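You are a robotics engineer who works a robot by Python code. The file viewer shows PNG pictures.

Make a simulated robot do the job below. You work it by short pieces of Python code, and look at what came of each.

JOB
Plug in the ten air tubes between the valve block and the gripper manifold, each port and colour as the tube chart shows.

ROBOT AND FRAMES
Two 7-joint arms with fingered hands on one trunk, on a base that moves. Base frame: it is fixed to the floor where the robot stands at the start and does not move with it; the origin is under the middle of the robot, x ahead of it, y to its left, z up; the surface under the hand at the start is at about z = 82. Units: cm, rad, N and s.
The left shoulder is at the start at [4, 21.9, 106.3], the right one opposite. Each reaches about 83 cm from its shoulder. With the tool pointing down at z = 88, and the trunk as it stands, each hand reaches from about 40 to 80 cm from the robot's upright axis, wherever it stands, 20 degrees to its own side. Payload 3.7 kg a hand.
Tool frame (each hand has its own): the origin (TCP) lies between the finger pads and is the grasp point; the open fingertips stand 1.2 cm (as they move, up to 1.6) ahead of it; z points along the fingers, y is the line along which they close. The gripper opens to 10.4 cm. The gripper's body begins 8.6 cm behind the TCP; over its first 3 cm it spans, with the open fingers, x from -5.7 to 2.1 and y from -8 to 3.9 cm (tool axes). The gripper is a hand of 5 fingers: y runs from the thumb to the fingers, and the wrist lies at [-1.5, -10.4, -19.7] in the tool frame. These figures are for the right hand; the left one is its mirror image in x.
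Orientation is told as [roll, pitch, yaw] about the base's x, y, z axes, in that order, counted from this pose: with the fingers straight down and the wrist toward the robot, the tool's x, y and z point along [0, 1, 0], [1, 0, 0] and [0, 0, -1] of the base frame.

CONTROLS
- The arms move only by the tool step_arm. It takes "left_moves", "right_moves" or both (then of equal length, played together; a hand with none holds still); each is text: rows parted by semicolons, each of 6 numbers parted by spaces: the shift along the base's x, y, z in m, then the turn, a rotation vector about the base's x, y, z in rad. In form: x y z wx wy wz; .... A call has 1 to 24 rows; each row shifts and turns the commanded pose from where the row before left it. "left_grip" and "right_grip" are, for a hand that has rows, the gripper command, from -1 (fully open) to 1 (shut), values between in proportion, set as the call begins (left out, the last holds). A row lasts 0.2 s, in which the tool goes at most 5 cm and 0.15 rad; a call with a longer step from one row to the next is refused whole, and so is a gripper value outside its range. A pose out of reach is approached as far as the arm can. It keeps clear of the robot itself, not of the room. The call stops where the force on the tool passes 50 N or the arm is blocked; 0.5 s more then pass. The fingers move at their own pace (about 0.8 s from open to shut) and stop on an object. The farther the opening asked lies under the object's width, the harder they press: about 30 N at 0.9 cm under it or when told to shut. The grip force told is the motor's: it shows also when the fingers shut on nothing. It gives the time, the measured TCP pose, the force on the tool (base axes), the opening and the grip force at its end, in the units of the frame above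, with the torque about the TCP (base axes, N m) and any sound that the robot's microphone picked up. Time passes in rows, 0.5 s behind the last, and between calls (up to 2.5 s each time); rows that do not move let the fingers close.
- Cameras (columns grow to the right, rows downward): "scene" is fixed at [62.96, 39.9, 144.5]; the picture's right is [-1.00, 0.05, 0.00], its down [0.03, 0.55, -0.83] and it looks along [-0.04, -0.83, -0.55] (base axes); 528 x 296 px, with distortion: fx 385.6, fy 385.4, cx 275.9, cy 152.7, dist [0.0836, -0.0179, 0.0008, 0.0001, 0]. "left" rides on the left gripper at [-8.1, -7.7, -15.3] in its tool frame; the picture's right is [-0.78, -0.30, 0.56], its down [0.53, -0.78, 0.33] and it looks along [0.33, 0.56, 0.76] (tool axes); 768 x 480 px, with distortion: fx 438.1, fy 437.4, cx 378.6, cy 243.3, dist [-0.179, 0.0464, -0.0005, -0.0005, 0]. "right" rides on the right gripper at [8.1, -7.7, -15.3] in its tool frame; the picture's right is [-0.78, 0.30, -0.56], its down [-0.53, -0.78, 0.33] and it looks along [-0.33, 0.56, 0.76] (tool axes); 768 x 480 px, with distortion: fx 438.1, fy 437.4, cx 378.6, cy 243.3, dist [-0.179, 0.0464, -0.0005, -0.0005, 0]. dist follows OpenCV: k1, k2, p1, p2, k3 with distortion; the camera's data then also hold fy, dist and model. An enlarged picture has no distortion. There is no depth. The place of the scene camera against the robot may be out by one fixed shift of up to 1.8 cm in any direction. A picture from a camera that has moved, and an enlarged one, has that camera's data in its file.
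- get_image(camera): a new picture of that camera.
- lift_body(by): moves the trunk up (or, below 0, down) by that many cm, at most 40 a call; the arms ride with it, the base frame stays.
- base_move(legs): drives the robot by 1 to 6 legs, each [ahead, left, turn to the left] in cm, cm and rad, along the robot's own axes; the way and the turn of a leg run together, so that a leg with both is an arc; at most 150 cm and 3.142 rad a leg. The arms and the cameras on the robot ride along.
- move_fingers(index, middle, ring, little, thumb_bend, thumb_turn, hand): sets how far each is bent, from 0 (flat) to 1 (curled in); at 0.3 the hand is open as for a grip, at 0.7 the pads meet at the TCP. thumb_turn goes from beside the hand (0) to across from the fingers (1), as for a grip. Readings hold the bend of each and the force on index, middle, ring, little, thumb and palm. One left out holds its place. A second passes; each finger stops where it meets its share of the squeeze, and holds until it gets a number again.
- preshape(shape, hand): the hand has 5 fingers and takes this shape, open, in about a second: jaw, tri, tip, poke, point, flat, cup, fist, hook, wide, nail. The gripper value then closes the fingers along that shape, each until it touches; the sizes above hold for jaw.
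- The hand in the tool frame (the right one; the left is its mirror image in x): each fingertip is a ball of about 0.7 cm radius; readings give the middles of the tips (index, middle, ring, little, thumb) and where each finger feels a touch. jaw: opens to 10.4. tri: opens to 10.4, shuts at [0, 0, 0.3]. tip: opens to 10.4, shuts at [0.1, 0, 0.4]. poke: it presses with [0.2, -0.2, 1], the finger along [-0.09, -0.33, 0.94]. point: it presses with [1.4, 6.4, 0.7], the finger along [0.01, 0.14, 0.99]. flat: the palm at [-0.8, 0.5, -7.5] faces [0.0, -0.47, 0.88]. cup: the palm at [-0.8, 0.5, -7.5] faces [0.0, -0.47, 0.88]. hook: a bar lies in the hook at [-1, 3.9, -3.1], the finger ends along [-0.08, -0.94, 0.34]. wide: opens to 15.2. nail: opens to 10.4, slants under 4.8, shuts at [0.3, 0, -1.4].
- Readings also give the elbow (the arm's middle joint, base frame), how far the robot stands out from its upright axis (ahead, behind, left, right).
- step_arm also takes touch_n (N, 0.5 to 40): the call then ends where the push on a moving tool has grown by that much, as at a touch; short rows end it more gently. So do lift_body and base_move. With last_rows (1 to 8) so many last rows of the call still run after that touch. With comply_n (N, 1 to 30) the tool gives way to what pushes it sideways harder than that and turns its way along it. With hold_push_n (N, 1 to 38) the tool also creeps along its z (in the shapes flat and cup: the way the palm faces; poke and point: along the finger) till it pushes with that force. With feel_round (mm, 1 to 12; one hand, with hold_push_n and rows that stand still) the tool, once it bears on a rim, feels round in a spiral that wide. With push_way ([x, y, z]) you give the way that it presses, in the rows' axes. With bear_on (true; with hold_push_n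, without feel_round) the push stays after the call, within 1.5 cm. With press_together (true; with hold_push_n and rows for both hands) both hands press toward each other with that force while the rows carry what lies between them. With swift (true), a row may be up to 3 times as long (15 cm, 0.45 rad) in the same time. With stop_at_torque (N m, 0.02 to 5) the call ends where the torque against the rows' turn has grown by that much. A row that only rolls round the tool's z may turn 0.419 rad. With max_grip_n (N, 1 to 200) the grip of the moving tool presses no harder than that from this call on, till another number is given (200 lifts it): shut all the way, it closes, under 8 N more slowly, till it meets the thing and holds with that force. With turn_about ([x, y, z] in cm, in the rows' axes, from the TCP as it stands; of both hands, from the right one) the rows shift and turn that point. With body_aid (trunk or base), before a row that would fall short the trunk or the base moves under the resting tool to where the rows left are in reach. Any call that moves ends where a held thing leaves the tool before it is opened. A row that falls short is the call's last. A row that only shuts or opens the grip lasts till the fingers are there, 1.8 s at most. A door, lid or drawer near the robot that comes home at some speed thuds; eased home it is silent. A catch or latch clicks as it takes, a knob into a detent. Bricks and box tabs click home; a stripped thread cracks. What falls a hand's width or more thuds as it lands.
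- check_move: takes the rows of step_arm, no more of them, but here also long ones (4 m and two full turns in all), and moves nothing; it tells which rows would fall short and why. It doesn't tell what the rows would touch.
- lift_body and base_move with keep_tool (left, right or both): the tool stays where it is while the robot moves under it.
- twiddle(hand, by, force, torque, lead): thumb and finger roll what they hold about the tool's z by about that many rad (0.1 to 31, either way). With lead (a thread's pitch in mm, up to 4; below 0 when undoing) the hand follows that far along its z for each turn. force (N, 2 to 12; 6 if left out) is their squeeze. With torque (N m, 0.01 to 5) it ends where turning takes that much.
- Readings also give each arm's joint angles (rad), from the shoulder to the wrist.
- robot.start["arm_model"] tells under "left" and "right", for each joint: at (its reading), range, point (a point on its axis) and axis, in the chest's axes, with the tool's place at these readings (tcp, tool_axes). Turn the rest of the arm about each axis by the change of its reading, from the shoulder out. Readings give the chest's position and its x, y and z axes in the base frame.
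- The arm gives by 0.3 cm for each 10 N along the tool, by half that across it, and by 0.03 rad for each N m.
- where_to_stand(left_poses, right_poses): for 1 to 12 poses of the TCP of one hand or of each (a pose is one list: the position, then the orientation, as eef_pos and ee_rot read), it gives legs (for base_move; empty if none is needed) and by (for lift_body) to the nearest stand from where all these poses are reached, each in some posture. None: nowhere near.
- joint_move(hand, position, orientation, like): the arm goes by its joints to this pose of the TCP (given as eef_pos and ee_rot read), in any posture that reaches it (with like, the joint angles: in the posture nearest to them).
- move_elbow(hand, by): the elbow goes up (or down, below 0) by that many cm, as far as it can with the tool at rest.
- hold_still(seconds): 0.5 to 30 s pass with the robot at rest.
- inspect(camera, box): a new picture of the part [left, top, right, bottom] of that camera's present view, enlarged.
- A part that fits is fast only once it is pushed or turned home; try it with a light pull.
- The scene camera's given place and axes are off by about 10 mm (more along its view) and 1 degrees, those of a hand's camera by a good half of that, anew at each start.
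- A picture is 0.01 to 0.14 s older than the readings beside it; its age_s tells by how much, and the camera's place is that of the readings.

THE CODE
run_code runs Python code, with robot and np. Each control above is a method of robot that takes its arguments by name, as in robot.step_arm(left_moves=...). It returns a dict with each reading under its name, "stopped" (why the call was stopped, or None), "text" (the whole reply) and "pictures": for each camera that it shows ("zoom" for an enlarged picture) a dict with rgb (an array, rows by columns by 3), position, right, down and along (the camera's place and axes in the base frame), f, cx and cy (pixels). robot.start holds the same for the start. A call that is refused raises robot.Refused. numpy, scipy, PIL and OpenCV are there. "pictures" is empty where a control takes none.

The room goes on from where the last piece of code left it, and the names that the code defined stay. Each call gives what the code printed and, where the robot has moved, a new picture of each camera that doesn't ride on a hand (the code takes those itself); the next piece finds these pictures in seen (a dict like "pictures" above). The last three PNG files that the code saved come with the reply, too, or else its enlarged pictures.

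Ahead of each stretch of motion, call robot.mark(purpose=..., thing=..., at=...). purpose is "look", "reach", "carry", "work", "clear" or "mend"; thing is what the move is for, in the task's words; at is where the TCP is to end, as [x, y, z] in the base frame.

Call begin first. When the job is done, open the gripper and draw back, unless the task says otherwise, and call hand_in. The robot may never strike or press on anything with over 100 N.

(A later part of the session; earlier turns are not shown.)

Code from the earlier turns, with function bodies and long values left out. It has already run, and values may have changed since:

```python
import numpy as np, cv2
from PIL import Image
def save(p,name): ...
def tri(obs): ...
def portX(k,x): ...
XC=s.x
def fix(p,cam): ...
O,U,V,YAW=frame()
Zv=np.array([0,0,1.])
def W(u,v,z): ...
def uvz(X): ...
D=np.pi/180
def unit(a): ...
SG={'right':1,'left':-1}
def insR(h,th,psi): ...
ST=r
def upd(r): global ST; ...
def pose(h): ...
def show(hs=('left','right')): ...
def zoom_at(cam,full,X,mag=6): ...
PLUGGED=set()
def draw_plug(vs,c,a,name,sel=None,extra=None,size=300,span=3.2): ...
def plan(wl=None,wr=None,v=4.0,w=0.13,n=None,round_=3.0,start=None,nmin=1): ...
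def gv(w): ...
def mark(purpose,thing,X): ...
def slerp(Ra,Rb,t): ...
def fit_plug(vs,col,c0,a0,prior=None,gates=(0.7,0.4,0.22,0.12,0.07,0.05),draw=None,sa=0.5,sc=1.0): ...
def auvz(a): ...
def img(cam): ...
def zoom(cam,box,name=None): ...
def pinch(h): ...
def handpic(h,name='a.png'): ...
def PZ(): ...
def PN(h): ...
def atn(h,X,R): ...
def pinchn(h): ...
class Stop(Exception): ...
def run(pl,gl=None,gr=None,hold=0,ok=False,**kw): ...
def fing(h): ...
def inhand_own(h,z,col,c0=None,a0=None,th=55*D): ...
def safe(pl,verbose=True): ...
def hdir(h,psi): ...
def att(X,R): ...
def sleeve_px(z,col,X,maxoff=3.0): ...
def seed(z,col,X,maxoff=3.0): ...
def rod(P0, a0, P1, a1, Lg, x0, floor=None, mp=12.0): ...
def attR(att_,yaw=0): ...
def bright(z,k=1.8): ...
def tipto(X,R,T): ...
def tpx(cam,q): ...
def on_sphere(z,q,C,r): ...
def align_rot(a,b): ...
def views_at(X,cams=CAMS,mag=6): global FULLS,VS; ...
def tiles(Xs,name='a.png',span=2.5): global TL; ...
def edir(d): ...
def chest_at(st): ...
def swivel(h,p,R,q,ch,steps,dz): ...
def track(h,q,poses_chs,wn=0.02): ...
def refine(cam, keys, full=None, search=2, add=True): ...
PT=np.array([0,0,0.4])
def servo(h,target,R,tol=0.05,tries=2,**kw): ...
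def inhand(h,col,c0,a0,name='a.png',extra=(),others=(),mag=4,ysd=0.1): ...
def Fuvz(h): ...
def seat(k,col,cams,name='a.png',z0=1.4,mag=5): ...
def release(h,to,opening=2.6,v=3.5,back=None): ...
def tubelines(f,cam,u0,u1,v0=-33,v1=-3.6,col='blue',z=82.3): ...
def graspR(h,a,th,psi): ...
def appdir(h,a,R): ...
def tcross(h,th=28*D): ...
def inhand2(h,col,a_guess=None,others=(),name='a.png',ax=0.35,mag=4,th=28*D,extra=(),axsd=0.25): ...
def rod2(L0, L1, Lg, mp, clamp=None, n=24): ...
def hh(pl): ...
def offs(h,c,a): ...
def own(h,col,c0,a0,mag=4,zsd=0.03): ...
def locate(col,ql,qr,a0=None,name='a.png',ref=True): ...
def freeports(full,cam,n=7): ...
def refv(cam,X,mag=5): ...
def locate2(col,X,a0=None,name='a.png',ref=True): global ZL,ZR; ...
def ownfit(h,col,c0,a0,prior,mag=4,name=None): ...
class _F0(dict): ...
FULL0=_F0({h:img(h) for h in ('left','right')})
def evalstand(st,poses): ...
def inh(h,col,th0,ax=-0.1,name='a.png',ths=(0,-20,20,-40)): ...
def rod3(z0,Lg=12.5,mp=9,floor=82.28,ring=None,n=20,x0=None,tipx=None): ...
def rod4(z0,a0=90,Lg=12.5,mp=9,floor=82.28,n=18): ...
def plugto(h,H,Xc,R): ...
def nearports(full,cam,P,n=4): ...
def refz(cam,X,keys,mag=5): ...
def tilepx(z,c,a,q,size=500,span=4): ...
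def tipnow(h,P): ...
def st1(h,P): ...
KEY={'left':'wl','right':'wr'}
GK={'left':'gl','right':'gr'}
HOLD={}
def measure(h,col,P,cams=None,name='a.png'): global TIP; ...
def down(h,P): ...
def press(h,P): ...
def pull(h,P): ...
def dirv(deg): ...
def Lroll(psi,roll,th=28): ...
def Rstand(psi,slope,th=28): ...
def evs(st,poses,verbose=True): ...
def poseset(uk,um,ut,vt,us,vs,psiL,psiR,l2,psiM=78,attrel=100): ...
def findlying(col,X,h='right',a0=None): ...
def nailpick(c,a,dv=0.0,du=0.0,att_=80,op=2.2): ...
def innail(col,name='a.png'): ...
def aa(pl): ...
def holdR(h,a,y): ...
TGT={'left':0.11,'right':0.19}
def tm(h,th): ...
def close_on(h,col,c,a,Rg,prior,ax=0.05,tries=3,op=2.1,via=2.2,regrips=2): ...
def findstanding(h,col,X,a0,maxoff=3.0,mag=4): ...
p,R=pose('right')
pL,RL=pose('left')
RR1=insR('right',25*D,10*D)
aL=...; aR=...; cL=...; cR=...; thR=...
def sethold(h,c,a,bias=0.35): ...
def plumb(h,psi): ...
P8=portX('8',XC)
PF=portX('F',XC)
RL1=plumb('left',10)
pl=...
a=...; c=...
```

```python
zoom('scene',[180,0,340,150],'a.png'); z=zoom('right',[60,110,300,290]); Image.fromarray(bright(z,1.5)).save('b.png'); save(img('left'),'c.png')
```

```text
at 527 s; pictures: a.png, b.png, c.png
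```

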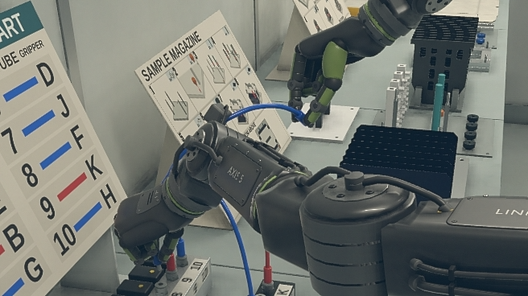

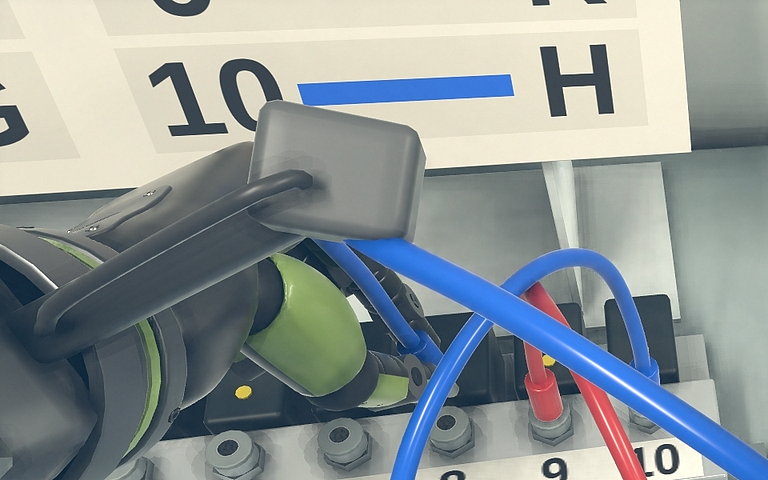

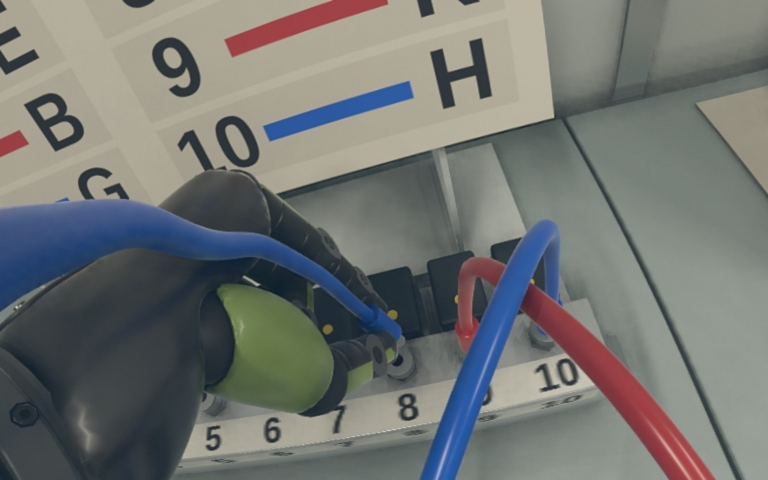

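```python
c,a,thL=inh('left','blue',12*D,ths=(0,),name=None); p,R=pose('left'); cH=p+R@HOLD['left'][0]; a=unit(a+R@HOLD['left'][1]); HOLD['left']=(HOLD['left'][0],R.T@a); TIP=R.T@(cH+2.1*a-p)
Rn=align_rot(a,-Zv)@R
pl=plan([tipto(P8+1.1*Zv,Rn,TIP)],None,v=1.2,w=0.06)
if safe(pl):
    run(pl,hold=1); print(tipnow('left',P8),Fuvz('left').round(1))
    p,R=pose('left'); c0=p+R@HOLD['left'][0]; a0=R@HOLD['left'][1]
    zr=fix(zoom_at('right',FULL0['right'],c0+a0,6),'right'); zl=fix(zoom_at('left',FULL0['left'],c0+a0,4),'left')
    draw_plug([zl,zr],c0,a0,'a.png',size=560,extra=[P8,portX('7',XC)],span=4.5)
```

```text
left c [28.4  13.04 93.13] a [ 0.18  0.01 -0.98] tool c [-0.43  0.05  0.18] axial -0.26 cross 0.3 theta 10.0 skew -2.6 [134]
left rows 4 arm clr wafer/table [23.7 22.1] hand clr wafer/chart/tent [19.   4.2 19.1] err 0.0 q [ 1.4  -0.06 -1.53  0.48  0.92 -0.97  1.24] elbow [  5. -20. 115.]
[-0.11  0.06  1.07] [-0.  -0.2  0.5]
at 533 s; pictures: scene, a.png
```

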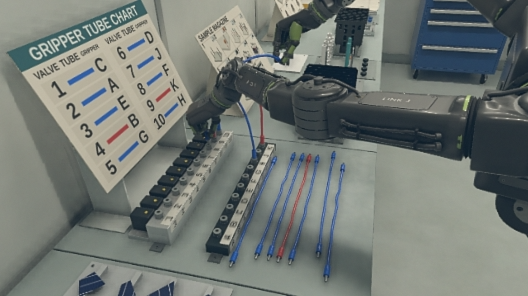

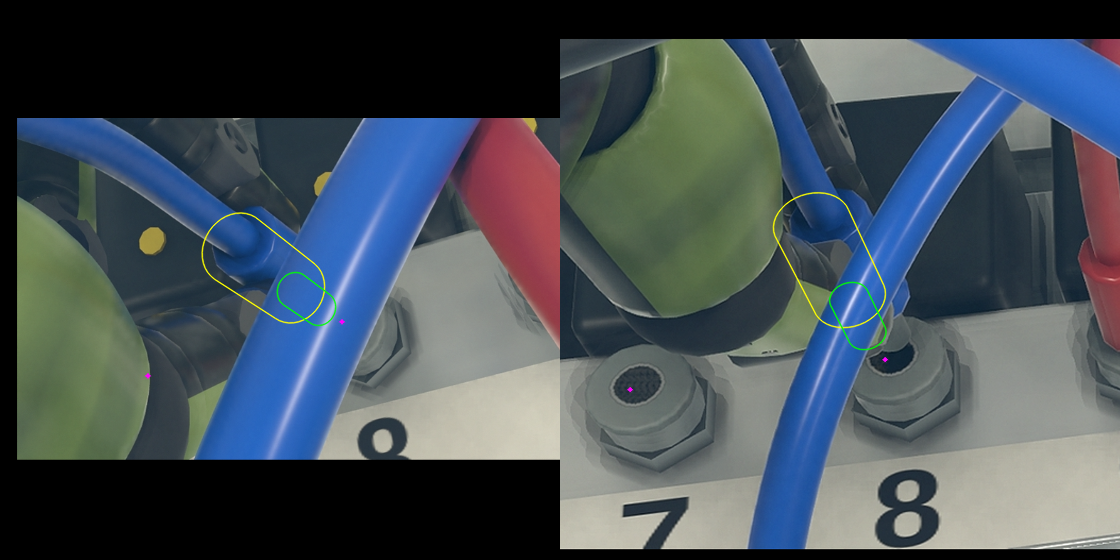

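```python
p,R=pose('left'); TIP=TIP+R.T@(0.34*U-0.02*V)
mark('work','plug into valve port 8',P8+1.4*Zv)
t=tipnow('left',P8); A=np.tile([0,0,-0.002,0,0,0],(11,1)).astype(float); A[0,:3]+=-(t[0]*U+t[1]*V)/100
run({'left':A},touch_n=5,ok=True); st1('left',P8)
if ST['left_grip_force']>3 and ST.get('left_touch') and tipnow('left',P8)[2]<0.15:
    r=run({'left':np.zeros((4,6))},hold_push_n=8,push_way=[0,0,-1],ok=True); st1('left',P8)
zr=fix(zoom_at('right',FULL0['right'],P8+1.5*Zv,6),'right'); Image.fromarray(bright(zr,1.4)).save('a.png'); handpic('left','b.png')
```

```text
["stopped in row 7 (left hand): the force on the tool changed by as much as was asked; the commanded pose now lies on the row's line, as far along as the tool got"]
535.5 tip [0.11 0.06 0.36] F [-0.2 -0.6 -0.2] grip 7.7 [0.0, 0.0, 0.0, 0.0, 0.1, 0.0] None x -0.19 -0.01
at 537 s; pictures: scene, a.png, b.png
```

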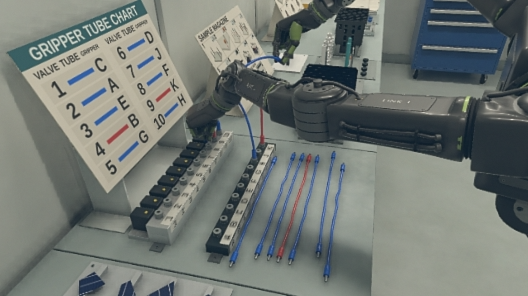

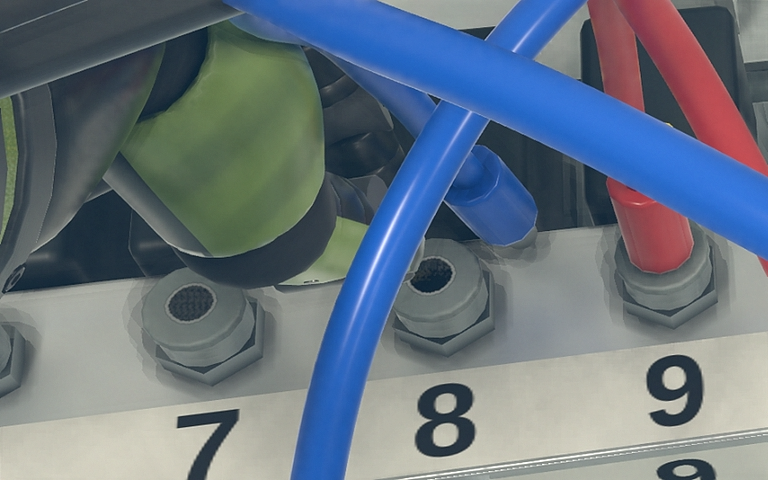

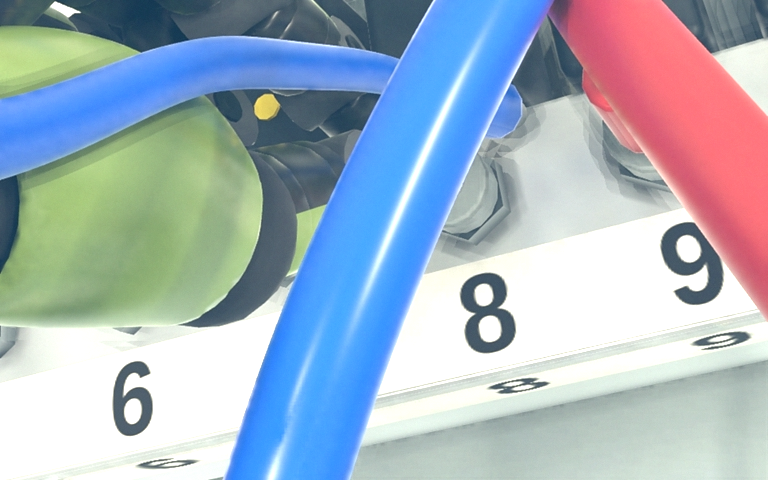

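```python
RL1=insR('left',30*D,10*D)
mark('mend','left plug of the blue tube for 8-F',W(29,14,89.5))
pl=plan([att(W(25.5,13,92),RL1)],None,v=1.5,w=0.07); print(aa(pl))
if safe(pl):
    run(pl,gl=gv(2.4),hold=3,ok=True); show()
    zr=fix(zoom_at('right',FULL0['right'],P8+1.5*Zv,4),'right'); Image.fromarray(bright(zr,1.4)).save('a.png'); save(img('left'),'b.png'); save(img('right'),'c.png')
```

```text
(9.0, 0)
left rows 6 arm clr wafer/table [24.4 20.2] hand clr wafer/chart/tent [19.6  4.1 20.1] err 0.0 q [ 1.32  0.29 -1.44  0.97  0.82 -0.81  1.52] elbow [ -6. -18. 112.]
left uvz [25.19 12.97 92.25] F [0.3, 0.0, 0.0] T [-0.01, 0.01, 0.0] open 2.35 grip 0.0 q [ 1.34  0.3  -1.49  0.98  0.84 -0.79  1.54] elbow [ -6. -19. 113.]
right uvz [ 41.15  -3.94 109.22] F [0.6, -0.5, 0.2] T [0.0, 0.04, -0.03] open 0.51 grip 8.2 q [ 2.04  0.7  -2.02  1.7   1.32 -0.81  1.59] elbow [ 60. -43. 131.]
at 541 s; pictures: scene, a.png, b.png, c.png
```

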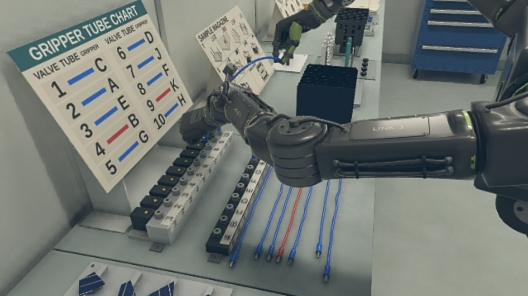

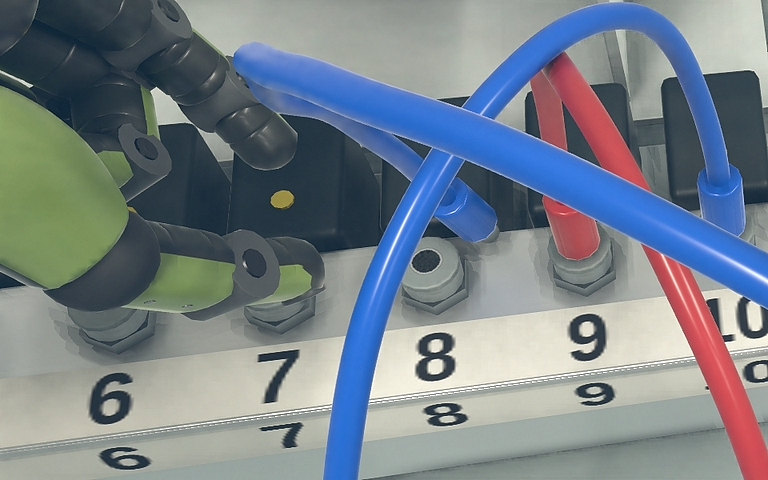

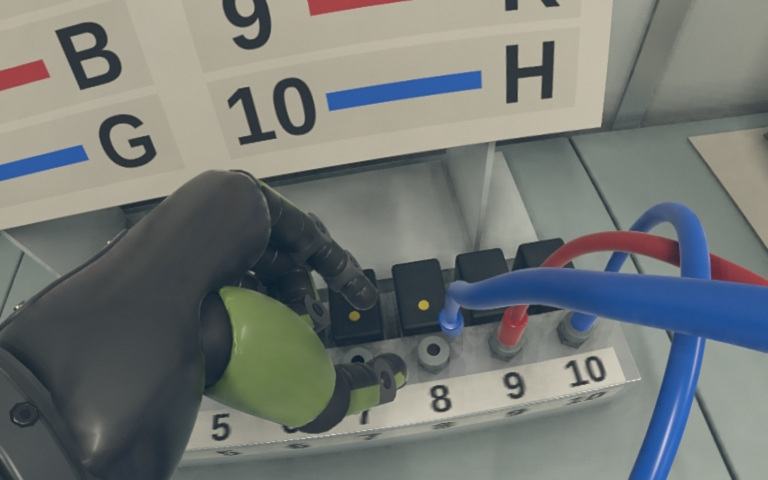

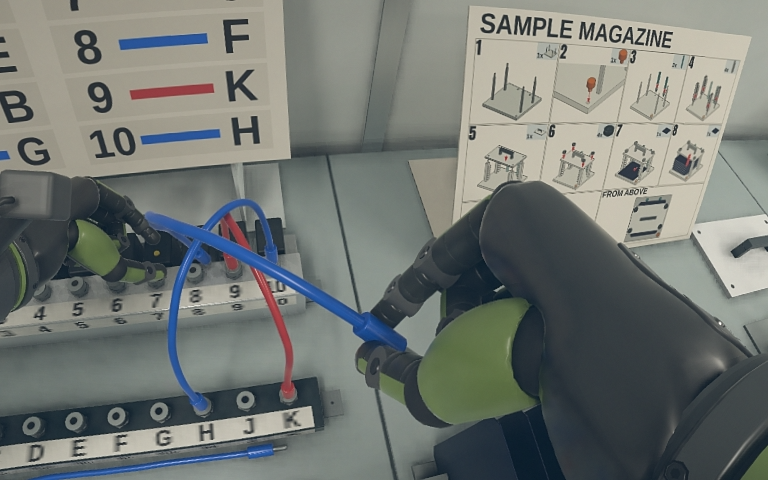

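```python
zl=refz('left',W(29.3,14.5,89),['8'],mag=5); zr=refz('right',W(29.3,14.5,89),['8'],mag=6)
ql=sleeve_px(zl,'blue',W(29.3,14.5,89.3),1.5); X=tri([(fix(FULL0['left'],'left'),(451,323)),(fix(FULL0['right'],'right'),(205,257))])[0]; print(uvz(X).round(2),ql)
st87=lambda c,a: np.r_[((c+2.1*a)[2]-87.28)/0.1]
cL,aL,inf=fit_plug([zl,zr],'blue',W(29.2,14.5,89.3),unit(-Zv+0.1*U),prior=st87,sa=0.25,draw='a.png'); print(uvz(cL).round(2),auvz(aL).round(2),inf,'tip',uvz(cL+2.1*aL).round(2))
```

```text
left {'8': [0.05, -0.02]}
right {'8': [0.09, -0.09]}
[29.32 14.46 88.24] None
[29.14 13.93 89.37] [ 0.15  0.2  -0.97] {'n': [103, 179], 'rms': [0.025, 0.027], 'sd_tip': 0.087} tip [29.46 14.36 87.34]
at 541 s; pictures: a.png
```

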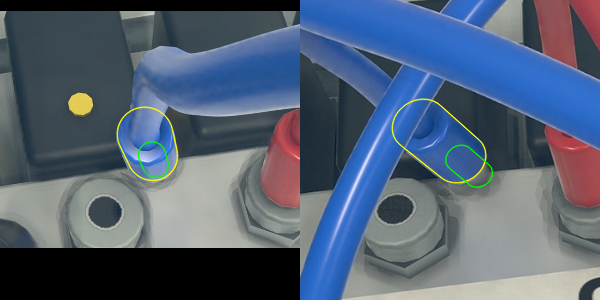

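```python
zc=float(cL[2]); st87=lambda c,a: np.r_[((c+2.1*a)[2]-87.3)/0.02,(a-aL0)/0.05]; aL0=aL.copy()
Rg=graspR('left',aL,27*D,10*D)
cL,aL=close_on('left','blue',cL,aL,Rg,st87,ax=0.22,op=1.9)
print(Fuvz('left').round(1),ST['left_finger forces'])
```

```text
541.9 offs [ 0.58 -0.02  0.14] [29.2  14.04 89.32] [ 0.16  0.22 -0.96] [158]
542.5 offs [ 0.08  0.11 -0.14] [29.2  14.09 89.32] [ 0.16  0.23 -0.96] [153]
543.8 3.5 grip 2.5 2.0 open 0.45 (0.18, 0.34) [-0.23  0.87  0.41] [ 0.01 -1.25  0.24]
left c [29.35 13.97 89.81] a [ 0.15  0.17 -0.97] tool c [-0.49 -0.17  0.17] axial -0.31 cross 0.26 theta 27.8 skew -1.9 [132]
post [-0.43  0.31 -0.17] [0.26] False
546.0 offs [ 0.1   0.13 -0.26] [29.23 13.95 89.28] [ 0.22  0.25 -0.94] [141]
546.5 offs [ 0.23  0.03 -0.06] [29.17 13.84 89.28] [ 0.22  0.25 -0.94] [157]
547.6 3.5 grip 3.2 4.0 open 0.59 (-0.22, 0.1) [-0.12  1.04  0.4 ] [ 0.02 -1.33  0.25]
548.4 8 grip 8.1 7.5 open 0.55 (-0.1, 0.03) [-0.12  1.04  0.4 ] [-0.07 -1.18  0.28]
549.1 8 grip 7.8 8.6 open 0.59 (-0.09, 0.02) [-0.1   0.93  0.35] [-0.07 -1.18  0.28]
left c [29.11 13.67 89.67] a [ 0.23  0.22 -0.95] tool c [-0.09 -0.16  0.23] axial -0.08 cross -0.03 theta 22.7 skew 0.6 [114]
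post [-0.19  0.02 -0.16] [-0.06, -0.04, -0.03] True
hold [ 0.08 -0.16  0.62]
[0.6 1.6 0.1] [8.6, 0.0, 0.1, 0.1, 8.5, 0.0]
at 549 s; pictures: scene, a.png, b.png
```

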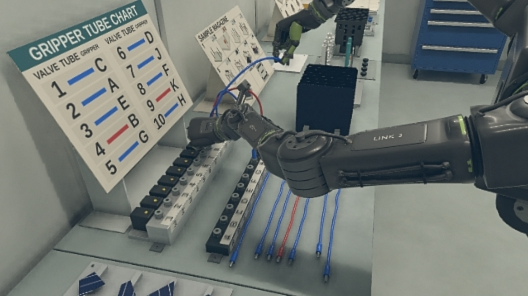

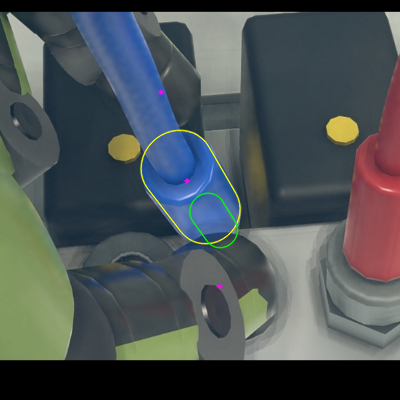

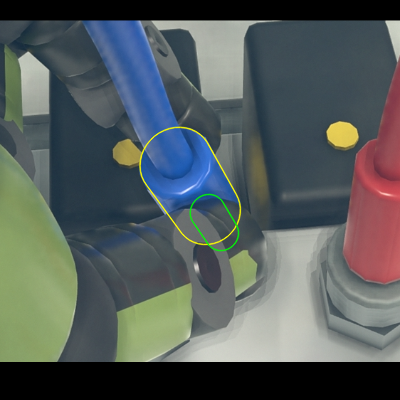

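```python
def theta(h): at_=HOLD[h][1]; return np.arctan2(-SG[h]*at_[0],at_[2])
def remeasure(h,col,name='a.png'):
    global TIP
    ax0=HOLD[h][0]@HOLD[h][1]; old=HOLD[h]
    c,a,th=inh(h,col,theta(h),ths=(0,),name=name); p,R=pose(h); at_=R.T@a; at_=unit(np.array([at_[0],0.5*at_[1],at_[2]])); ct=R.T@(c-p)
    ct=ct+at_*((old[0]-ct)@at_); HOLD[h]=(ct,at_); TIP=ct+2.1*at_; o=offs(h,c,a); print('   cross',round(o[1],2),'grip',ST[h+'_grip_force']); return o[1]
def lower(h,P,n=12):
    p,R=pose(h); a=R@HOLD[h][1]; Rn=align_rot(a,-Zv)@R if a@-Zv<np.cos(3*D) else R
    run(plan(**{KEY[h]:[tipto(P+0.65*Zv,Rn,TIP)]},v=1.0,w=0.06),hold=1); t=tipnow(h,P); print('hover',t,Fuvz(h).round(1))
    A=np.tile([0,0,-0.002,0,0,0],(9,1)).astype(float); e=-(t[0]*U+t[1]*V)
    if np.linalg.norm(e)>0.12: A[0,:3]+=0.5*e/100
    run({h:A},touch_n=4); st1(h,P); return tipnow(h,P)[2]
def press(h,P):
    r=run({h:np.zeros((3,6))},max_grip_n=10,hold_push_n=10,push_way=[0,0,-1],**{GK[h]:1}); st1(h,P); sn='snap' in r['text']
    if tipnow(h,P)[2]>-0.1: return None
    F=Fuvz(h); A=np.zeros((7,6))
    if np.hypot(F[0],F[1])>1.3: A[:2,:3]=(F[0]*U+F[1]*V)/16/200
    r=run({h:A},max_grip_n=14.5,hold_push_n=20,push_way=[0,0,-1],**{GK[h]:1}); st1(h,P); sn=sn or 'snap' in r['text']
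    if not sn:
        F=Fuvz(h); A=np.zeros((4,6)); A[:2,:3]=(F[0]*U+F[1]*V)/15/200
        r=run({h:A},hold_push_n=9,push_way=[0,0,-1]); st1(h,P); sn='snap' in r['text']
        r=run({h:np.zeros((6,6))},hold_push_n=20,push_way=[0,0,-1]); st1(h,P); sn=sn or 'snap' in r['text']
    return sn
def finish(h,k,col):
    P=portX(k,XC); mark('work','plug into port '+k,P+1.4*Zv)
    zt=lower(h,P)
    if zt>0.15: print('on rim?'); return False
    sn=press(h,P); print('snap',sn)
    if not sn: return False
    f,dz=pull(h,P); print('pull',f,dz)
    if -7.5<f<-4.5 and dz<0.5: run({h:np.tile([0,0,0.0012,0,0,0],(2,1))},hold=2,ok=True); st1(h,P); f=Fuvz(h)[2]
    return f<-6.8
p,R=pose('left'); TIP=HOLD['left'][0]+2.1*HOLD['left'][1]; Rn=plumb('left',10)
pl=plan([(p+2.0*Zv,slerp(R,Rn,0.4)),tipto(P8+1.3*Zv,Rn,TIP)],None,v=1.2,w=0.08,round_=0.5)
if safe(pl):
    run(pl,hold=1); cr=remeasure('left','blue'); print(tipnow('left',P8))
    ok8=finish('left','8','blue'); print(ok8)
zr=fix(zoom_at('right',FULL0['right'],P8+1.5*Zv,6),'right'); Image.fromarray(bright(zr,1.4)).save('b.png')
```

```text
left rows 6 arm clr wafer/table [26.2 15.1] hand clr wafer/chart/tent [21.3  3.6 22.5] err 0.0 q [ 1.35  0.11 -1.42  0.72  0.85 -0.89  1.37] elbow [ -0. -19. 113.]
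left c [27.93 13.05 92.31] a [ 0.    0.05 -1.  ] tool c [-0.14 -0.13  0.18] axial -0.14 cross 0.0 theta 22.1 skew 3.5 [100]
   cross 0.06 grip 8.5
[-0.07  0.1   1.38]
hover [0.25 0.1  0.59] [ 0.3  1.  -0.9]
["stopped in row 7 (left hand): the force on the tool changed by as much as was asked; the commanded pose now lies on the row's line, as far along as the tool got"]
553.8 tip [-0.05  0.05 -0.3 ] F [ 0.8  0.5 -0.3] grip 7.8 [7.8, 0.0, 0.0, 0.1, 7.6, 0.0] (-0.1, 0.02) x -0.1 -0.07
554.9 tip [-0.05  0.09 -0.62] F [-0.4 -0.4  7.4] grip 10.0 [9.9, 0.1, 0.0, 0.0, 10.8, 0.0] (0.02, 0.06) x -0.15 -0.11
['heard: snap']
557.1 tip [ 0.59 -0.23 -2.28] F [ 5.  -5.1 13.8] grip 14.4 [0.4, 0.1, 0.0, 0.0, 23.8, 0.0] (-1.01, 0.06) x -0.89 -0.14
snap True
559.0 tip [ 0.81 -0.21 -1.6 ] F [11.6  3.9 -3.8] grip 14.1 [0.3, 0.0, 0.1, 0.0, 0.0, 0.0] None x -0.33 0.25
pull -3.8 0.6799999999999997
False
at 560 s; pictures: scene, a.png, b.png
```

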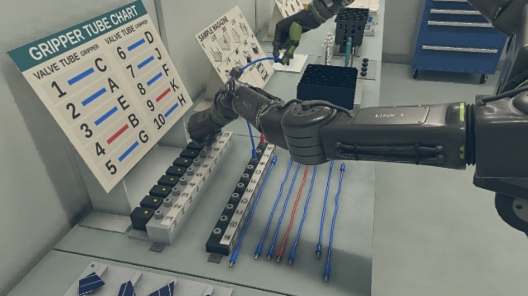

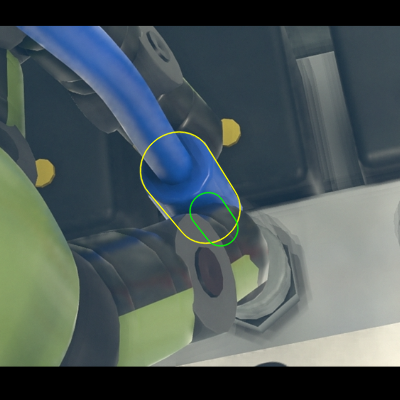

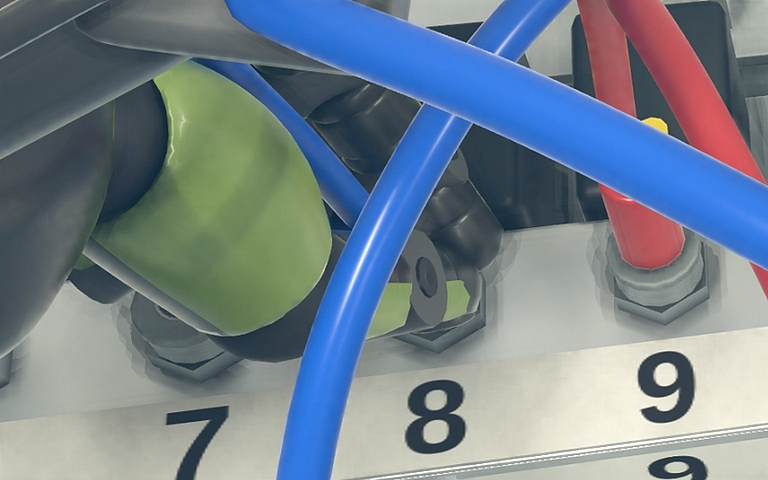

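```python
mark('mend','plug in valve port 8',P8+1.5*Zv)
run({'left':np.zeros((2,6))},gl=gv(2.2),ok=True); print(Fuvz('left').round(1),pinch('left').round(2))
Rg=insR('left',26*D,10*D); b=appdir('left',-Zv,Rg)
run(plan([att(P8+1.6*Zv-0.12*b+0.05*Rg[:,1],Rg)],None,v=0.8,w=0.05),hold=2,ok=True); print(Fuvz('left').round(1),pinch('left').round(2)); fing('left')
inport=lambda P:(lambda c,a:np.r_[(c[2]-P[2]-1.3)/0.03,a[:2]/0.03])
c,a,inf=ownfit('left','blue',P8+1.3*Zv,-Zv,inport(P8),name='a.png'); print(offs('left',c,a).round(2),(uvz(c)-uvz(P8)).round(2),inf)
zr=fix(zoom_at('right',FULL0['right'],P8+1.5*Zv,6),'right'); Image.fromarray(bright(zr,1.4)).save('b.png')
```

```text
[-0.3 -0.4  0.1] [28.95 12.69 89.19]
[-0.5 -0.8 -0.1] [27.02 13.2  90.1 ]
left tips [[0.02, 1.83, 0.35], [-0.02, -1.87, 0.29]] F [0.1, 0.0, 0.0, 0.0, 0.1, 0.0] touch None pinch [27.02 13.2  90.1 ] touch z []
[ 0.45  0.88 -0.32] [-0.02  0.04  1.3 ] {'n': [142], 'rms': [0.024], 'sd_tip': 0.057}
at 565 s; pictures: scene, a.png, b.png
```

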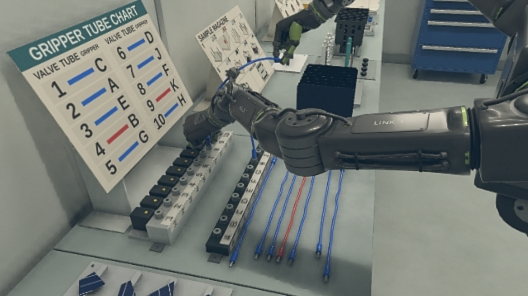

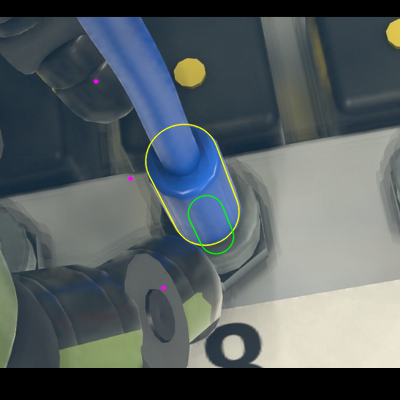

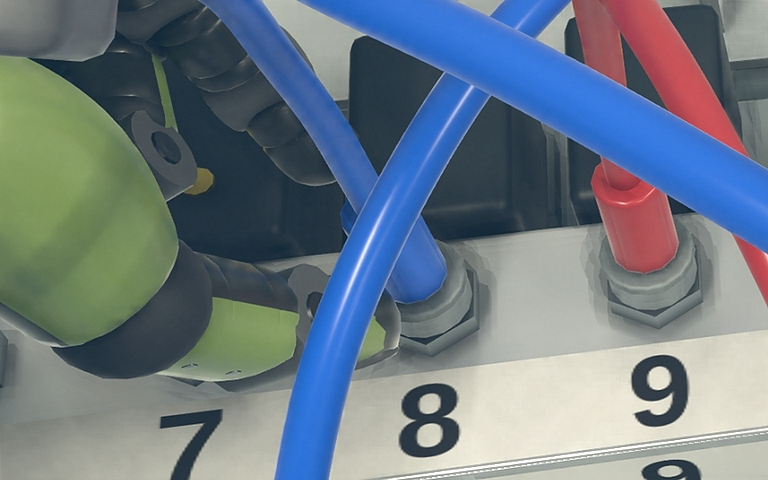

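```python
def regrip_pull(h,k,col,Rg=None):
    global TIP
    P=portX(k,XC); p,R=pose(h); Rg=R if Rg is None else Rg; b=appdir(h,-Zv,Rg); tgt=np.array([0.25,TGT[h],-0.05]); c=P+1.3*Zv
    for i in range(4):
        c,a,inf=ownfit(h,col,c,-Zv,inport(P),name='a.png'); e=offs(h,c,-Zv)-tgt; print('err',e.round(2),inf['n'])
        if abs(e[1])<0.09 and abs(e[2])<0.15 and abs(e[0])<0.25: break
        A=np.zeros((2,6)); A[:,:3]=(e[0]*-Zv+e[1]*b+e[2]*Rg[:,1])/200; run({h:A},hold=1,ok=True)
    p,R=pose(h); TIP=R.T@(P-0.8*Zv-p)
    run({h:np.zeros((1,6))},max_grip_n=12,ok=True,**{GK[h]:1}); st1(h,P)
    run({h:np.tile([0,0,0.0022,0,0,0],(3,1))},hold=2,ok=True); st1(h,P); return Fuvz(h)[2]
mark('work','pull test at valve port 8',P8+1.5*Zv)
f=regrip_pull('left','8','blue')
```

```text
err [ 0.17  0.8  -0.28] [140]
err [-0.07  0.   -0.07] [133]
567.4 tip [ 0.02 -0.   -0.85] F [-0.2  0.2  0.1] grip 11.8 [11.7, 0.1, 0.1, 0.1, 12.0, 0.0] (-0.1, -0.02) x -0.04 -0.03
568.6 tip [ 0.12  0.04 -0.39] F [ 1.1  0.3 -9.3] grip 12.4 [10.1, 0.0, 0.0, 0.1, 10.5, 0.0] (-0.13, 0.09) x -0.04 0.03
at 569 s; pictures: scene, a.png
```

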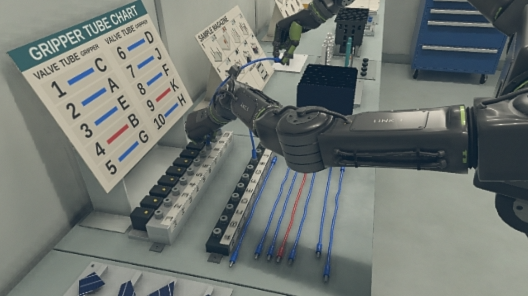

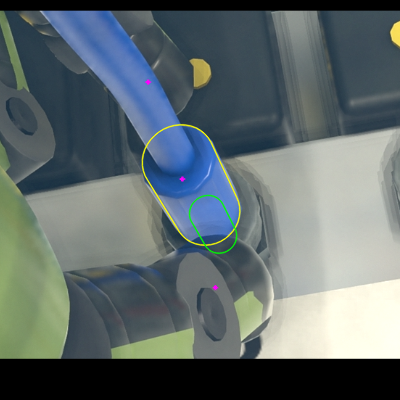

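```python
PLUGGED.add('8')
def letgo(h,op=2.2):
    run({h:np.zeros((1,6))},ok=True,max_grip_n=4,**{GK[h]:gv(op)}); upd(robot.hold_still(seconds=0.5)) if np.linalg.norm(Fuvz(h))>2 else None
    p,R=pose(h); b=appdir(h,-Zv,R); return [(p+1.5*Zv-2.2*b,R),(p+4*Zv-6*b,R)]
RLw=insR('left',27*D,18*D)
mark('clear','valve port 8',W(-1,1,100))
wl=letgo('left')+[att(W(8,6,99),RLw),att(W(-1,1,100),RLw)]
pl=plan(wl,[att(W(36,-7,109),insR('right',27*D,45*D))],v=4.0,w=0.1); print(aa(pl))
if safe(pl) and aa(pl)[0]>1.5:
    run(pl,ok=True); show()
    RR1=insR('right',28*D,85*D)
    pl=plan(None,[att(W(24,-7,104),RR1),att(PF+8*Zv-1.0*V-0.5*U,RR1)],v=3.0,w=0.1); print(aa(pl))
    if safe(pl) and aa(pl)[0]>1.5:
        mark('carry','blue tube to manifold port F',PF+4*Zv)
        run(pl,gr=1,max_grip_n=2.5,hold=1); show(['right'])
        c,a,thR=inh('right','blue',45*D,ths=(0,-20,25),name='a.png'); print(offs('right',c,a).round(2))
    save(img('left'),'b.png'); save(img('right'),'c.png')
```

```text
(12.1, 0)
left rows 10 arm clr wafer/table [28.1 20.3] hand clr wafer/chart/tent [23.2  4.4 24.9] err 0.0 q [ 1.28  1.2  -1.31  1.97  0.87 -1.07  1.63] elbow [-31. -30. 117.]
right rows 10 arm clr wafer/table [22.6 37.6] hand clr wafer/chart/tent [11.1 26.4 16.8] err 0.0 q [ 1.89  0.64 -1.76  1.9   1.05 -1.27  2.07] elbow [ 59. -40. 128.]
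left uvz [ -1.2    0.77 100.64] F [-0.5, 0.3, -0.2] T [0.01, -0.01, -0.02] open 2.36 grip 0.0 q [ 1.33  1.22 -1.37  1.98  0.87 -1.05  1.65] elbow [-32. -30. 118.]
right uvz [ 36.15  -7.22 109.37] F [1.2, -0.1, 0.0] T [0.0, -0.03, 0.02] open 0.42 grip 7.7 q [ 2.09  0.58 -2.02  1.89  1.14 -1.1   2.15] elbow [ 57. -41. 133.]
(4.3, 12)
right rows 13 arm clr wafer/table [18.2 22.3] hand clr wafer/chart/tent [13.6 20.2 23. ] err 0.0 q [ 1.53 -0.26 -1.86  1.04  0.96 -1.65  2.76] elbow [ 33. -29. 118.]
right uvz [19.49 -1.16 94.1 ] F [-0.4, 0.6, 0.5] T [-0.01, 0.01, -0.01] open 0.31 grip 2.5 q [ 1.42 -0.24 -1.68  1.04  0.75 -1.75  2.68] elbow [ 34. -29. 115.]
right c [19.29 -0.96 93.84] a [-0.08 -0.32 -0.95] tool c [ 0.07 -0.19  0.33] axial -0.02 cross -0.0 theta 46.1 skew -6.1 [91]
[-0.08 -0.02 -0.19]
at 578 s; pictures: scene, a.png, b.png, c.png
```

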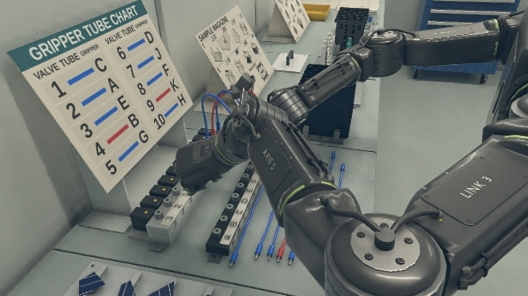

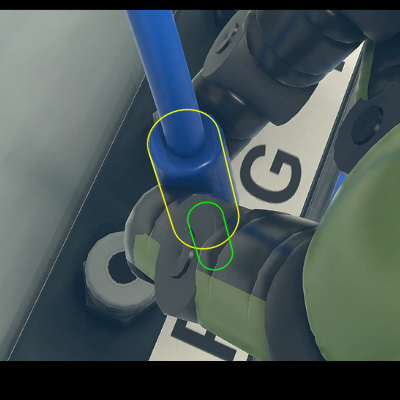

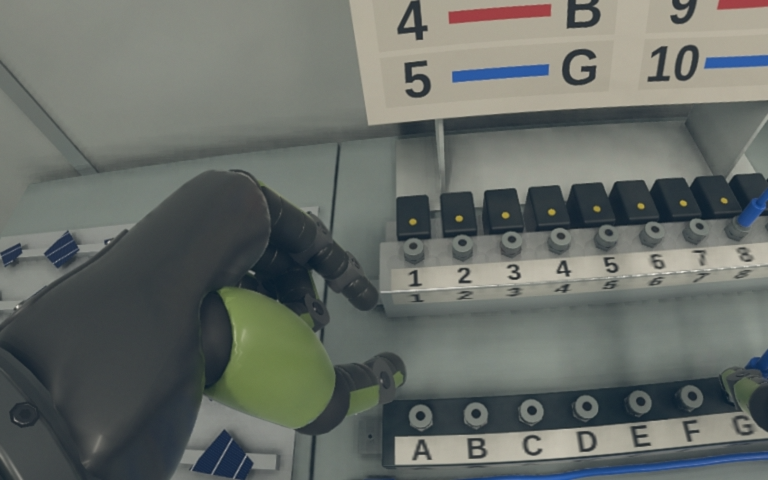

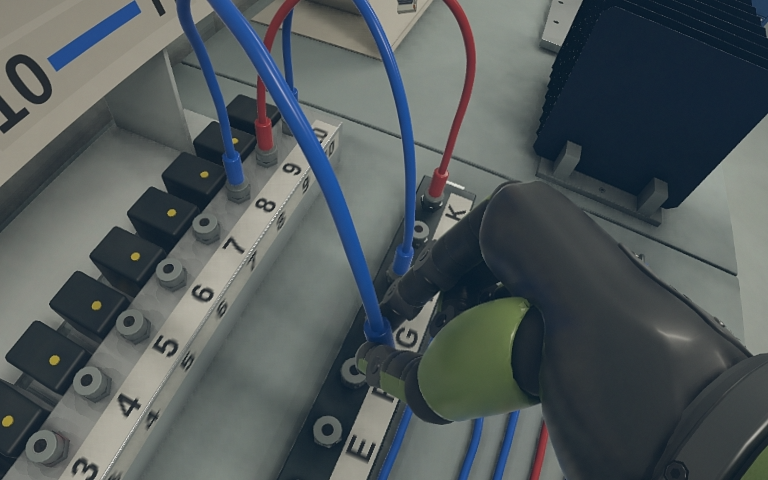

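```python
RR1=insR('right',28*D,78*D)
pl=plan(None,[att(PF+4.6*Zv+0.0*V,RR1)],v=1.5,w=0.1)
if safe(pl):
    run(pl,gr=1,max_grip_n=1.8,hold=1)
    for i in range(3):
        c,a,thR=inh('right','blue',thR-8*D,ths=(0,-15),name='a.png')
        if thR<35*D: break
        upd(robot.hold_still(seconds=0.5))
    run({'right':np.zeros((1,6))},gr=1,max_grip_n=7.5); print(ST['right_grip_force'],tcross('right'))
    c,a,thR=inh('right','blue',thR,ths=(0,),name='a.png'); print(offs('right',c,a).round(2)); sethold('right',c,a,0.3); show(['right'])
    save(img('left'),'b.png')
```

```text
right rows 4 arm clr wafer/table [12.7 18.9] hand clr wafer/chart/tent [24.4 19.  32.5] err 0.0 q [ 1.33 -0.17 -1.66  1.08  0.62 -1.64  2.59] elbow [ 36. -29. 112.]
right c [19.85  0.03 90.65] a [-0.05  0.02 -1.  ] tool c [ 0.17 -0.16  0.16] axial -0.27 cross 0.02 theta 26.3 skew -2.1 [85]
7.9 (-0.05, -0.09)
right c [19.91 -0.   90.63] a [-0.02  0.02 -1.  ] tool c [ 0.12 -0.12  0.17] axial -0.17 cross -0.13 theta 26.8 skew -0.7 [72]
[-0.26 -0.01 -0.12]
right uvz [20.07 -0.15 90.72] F [0.2, 0.1, 0.0] T [0.01, 0.02, -0.02] open 0.32 grip 7.9 q [ 1.3  -0.18 -1.63  1.07  0.58 -1.65  2.57] elbow [ 36. -30. 112.]
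at 581 s; pictures: scene, a.png, b.png
```

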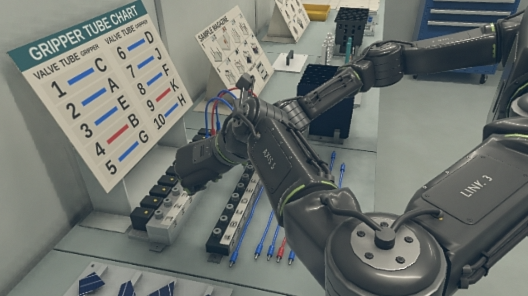

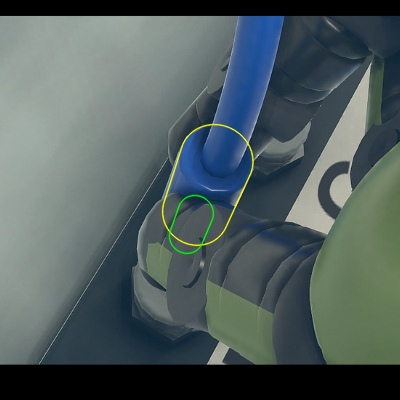

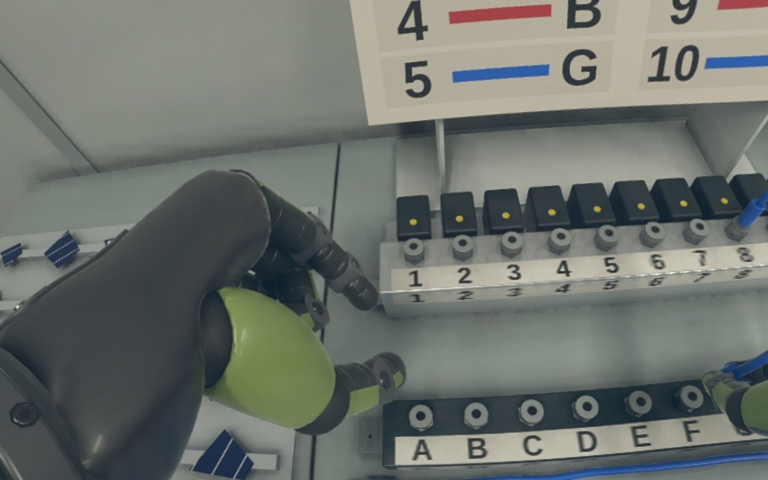

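```python
def press(h,P,gr=12,pn=17,n=5):
    r=run({h:np.zeros((3,6))},max_grip_n=10,hold_push_n=10,push_way=[0,0,-1],**{GK[h]:1}); st1(h,P); sn='snap' in r['text']
    if tipnow(h,P)[2]>-0.1: return None
    F=Fuvz(h); A=np.zeros((n,6))
    if np.hypot(F[0],F[1])>1.3: A[:2,:3]=(F[0]*U+F[1]*V)/16/200
    r=run({h:A},max_grip_n=gr,hold_push_n=pn,push_way=[0,0,-1],**{GK[h]:1}); st1(h,P); sn=sn or 'snap' in r['text']
    return sn
cr=remeasure('right','blue'); print(HOLD['right'],tipnow('right',PF)); fing('right')
```

```text
right c [19.92 -0.   90.63] a [-0.02  0.02 -1.  ] tool c [ 0.12 -0.12  0.16] axial -0.17 cross -0.12 theta 26.7 skew -0.6 [74]
   cross -0.0 grip 7.9
(array([-0.018, -0.118,  0.434]), array([-0.45 , -0.005,  0.893])) [-0.12  0.06  2.49]
right tips [[0.23, 0.72, 0.37], [0.07, -0.97, 0.38]] F [6.2, 0.1, 0.0, 0.0, 6.1, 0.0] touch [[0.2, 0.56, 0.33], None, None, None, [0.0, -0.58, 0.33]] pinch [20.03  0.01 90.41] touch z [np.float64(90.52), np.float64(90.43)]
at 581 s; pictures: a.png
```

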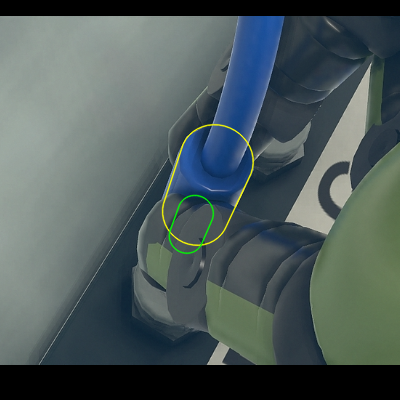

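```python
h='right'; mark('work','plug into port F',PF+1.4*Zv)
zt=lower(h,PF); print(zt)
if zt<=0.15:
    sn=press(h,PF); print('snap',sn)
handpic('right') if False else None
```

```text
hover [ 0.2  -0.02  0.6 ] [-0.3 -0.4 -0.2]
["stopped in row 7 (right hand): the force on the tool changed by as much as was asked; the commanded pose now lies on the row's line, as far along as the tool got"]
584.1 tip [ 0.05  0.08 -0.11] F [-0.5  0.3 -2. ] grip 7.6 [6.1, 0.0, 0.0, 0.0, 6.0, 0.0] (-0.0, -0.13) x 0.15 0.07
-0.11
585.1 tip [-0.    0.03 -0.57] F [-0.5 -1.8  9. ] grip 9.4 [10.1, 0.1, 0.0, 0.1, 10.8, 0.0] (-0.05, 0.07) x 0.15 0.2
['heard: snap']
586.4 tip [ 0.04  0.1  -1.2 ] F [-0.8 -1.2 12.9] grip 12.1 [12.2, 0.0, 0.0, 0.0, 13.2, 0.0] (-0.03, -0.03) x 0.37 0.13
snap True
at 586 s; pictures: scene
```

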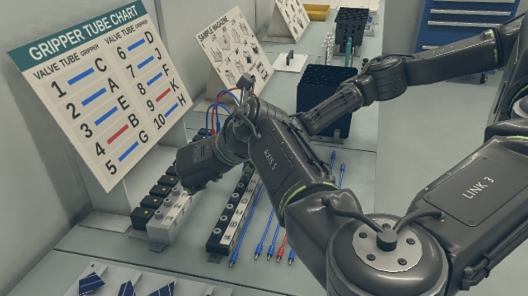

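```python
f,dz=pull('right',PF); print(f,dz)
```

```text
588.0 tip [-0.06 -0.02 -0.76] F [-1.  -0.4 -9.2] grip 11.8 [9.5, 0.0, 0.0, 0.0, 9.9, 0.0] (0.03, 0.01) x 0.29 -0.01
-9.2 0.43999999999999995
at 588 s; pictures: scene
```

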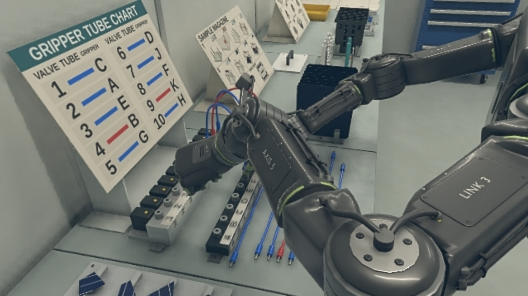

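```python
PLUGGED.add('F')
print(PT,SG,TGT)
```

```text
[0.  0.  0.4] {'right': 1, 'left': -1} {'left': 0.11, 'right': 0.19}
at 588 s; pictures: none, as the robot has not moved
```

```python
mark('clear','plug in port F',W(20,-6,93))
wp=letgo('right',2.2)
Rh=attR(80,0); Xh=W(34,-23.4,88.0)
wp=wp+[atn('right',W(27,-15,93),slerp(wp[-1][1],Rh,0.55)),atn('right',Xh,Rh)]
pl=plan(wr=wp,v=3.5); print(safe(pl),aa(pl))
```

```text
right rows 15 arm clr wafer/table [ 6.4 16.7] hand clr wafer/chart/tent [10.  20.3 32.7] err 0.0 q [ 1.36  0.7  -1.88  2.26  0.47 -1.41  1.46] elbow [ 60. -41. 114.]
True (10.2, 0)
at 591 s; pictures: scene
```

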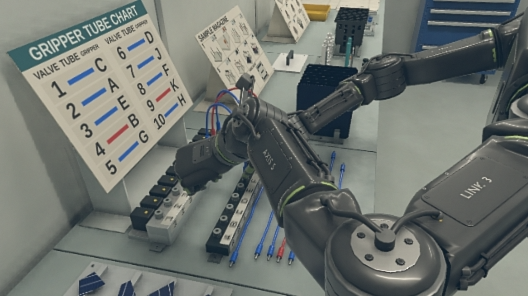

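```python
mark('reach','blue tube for 7-J',Xh)
run(pl); r=upd(robot.preshape(shape='nail',hand='right'))
FULL0['right']=img('right'); save(FULL0['right'],'b.png')
c,a,inf=findlying('blue',W(34,-23.4,82.57))
```

```text
lying [ 33.77 -23.64  82.57] [ 1.    0.01 -0.  ] {'n': [297], 'rms': [0.019], 'sd_tip': 0.029}
at 596 s; pictures: scene, b.png, a.png
```

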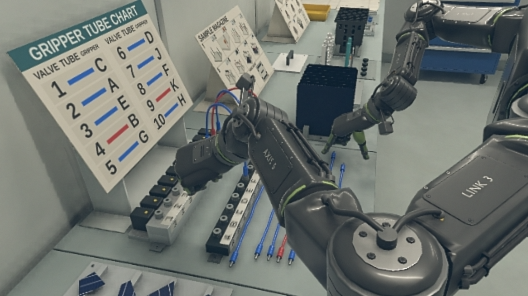

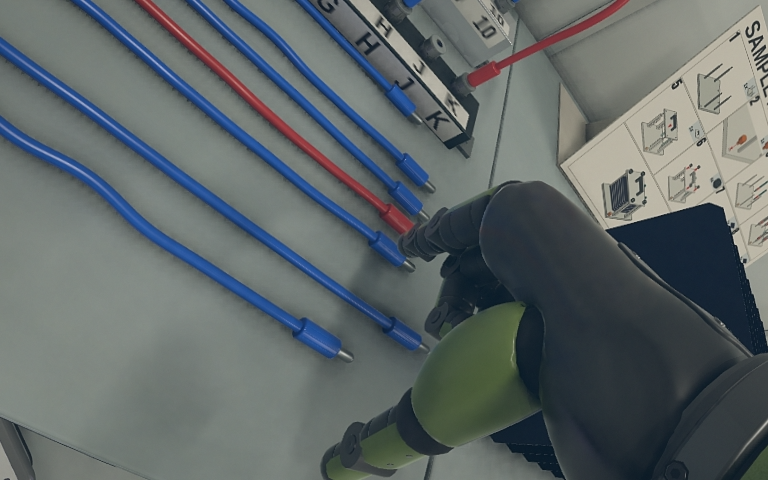

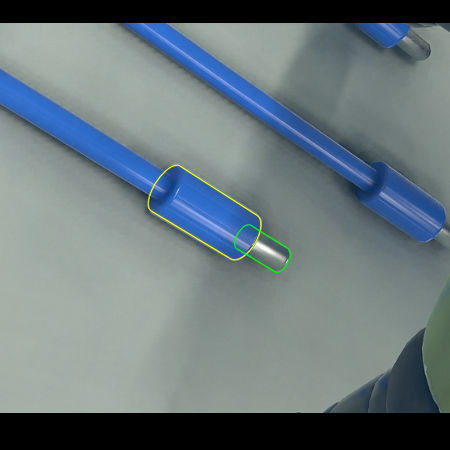

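```python
def nailpick(c,a,dv=0.0,du=0.0,att_=80,op=2.2,zmax=82.88):
    yaw=np.degrees(np.arctan2(a@V,a@U)); Rp=attR(att_,yaw); X=c+dv*Rp[:,1]+du*a
    pl=plan(wr=[atn('right',np.r_[X[:2],83.7],Rp)],v=1.6,nmin=4)
    if not safe(pl,verbose=False): raise Stop('unsafe')
    run(pl,gr=gv(op)); run({'right':np.tile([0,0,-0.003,0,0,0],(6,1))},touch_n=4)
    print('down',pinchn('right').round(2),ST['right_finger forces'],ST['right_touch'],Fuvz('right').round(1))
    if pinchn('right')[2]>zmax: raise Stop('nails high')
    nailclose(); return Rp
def nailclose():
    run({'right':np.zeros((4,6))},gr=1,max_grip_n=5,hold_push_n=3,push_way=[0,0,-1],ok=True)
    run({'right':np.tile([0,0,0.008,0,0,0],(3,1))},ok=True); print('open',ST['right_opening'],'grip',ST['right_grip_force']); fing('right')
Rp=nailpick(c,a)
c2,a2=innail('blue')
```

```text
["stopped in row 5 (right hand): the force on the tool changed by as much as was asked; the commanded pose now lies on the row's line, as far along as the tool got"]
Traceback (most recent call last):
  File "code241", line 12, in <module>
    Rp=nailpick(c,a)
  File "code241", line 6, in nailpick
    print('down',pinchn('right').round(2),ST['right_finger forces'],ST['right_touch'],Fuvz('right').round(1))
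                                                                    ~~^^^^^^^^^^^^^^^
KeyError: 'right_touch'
at 599 s; pictures: scene
```

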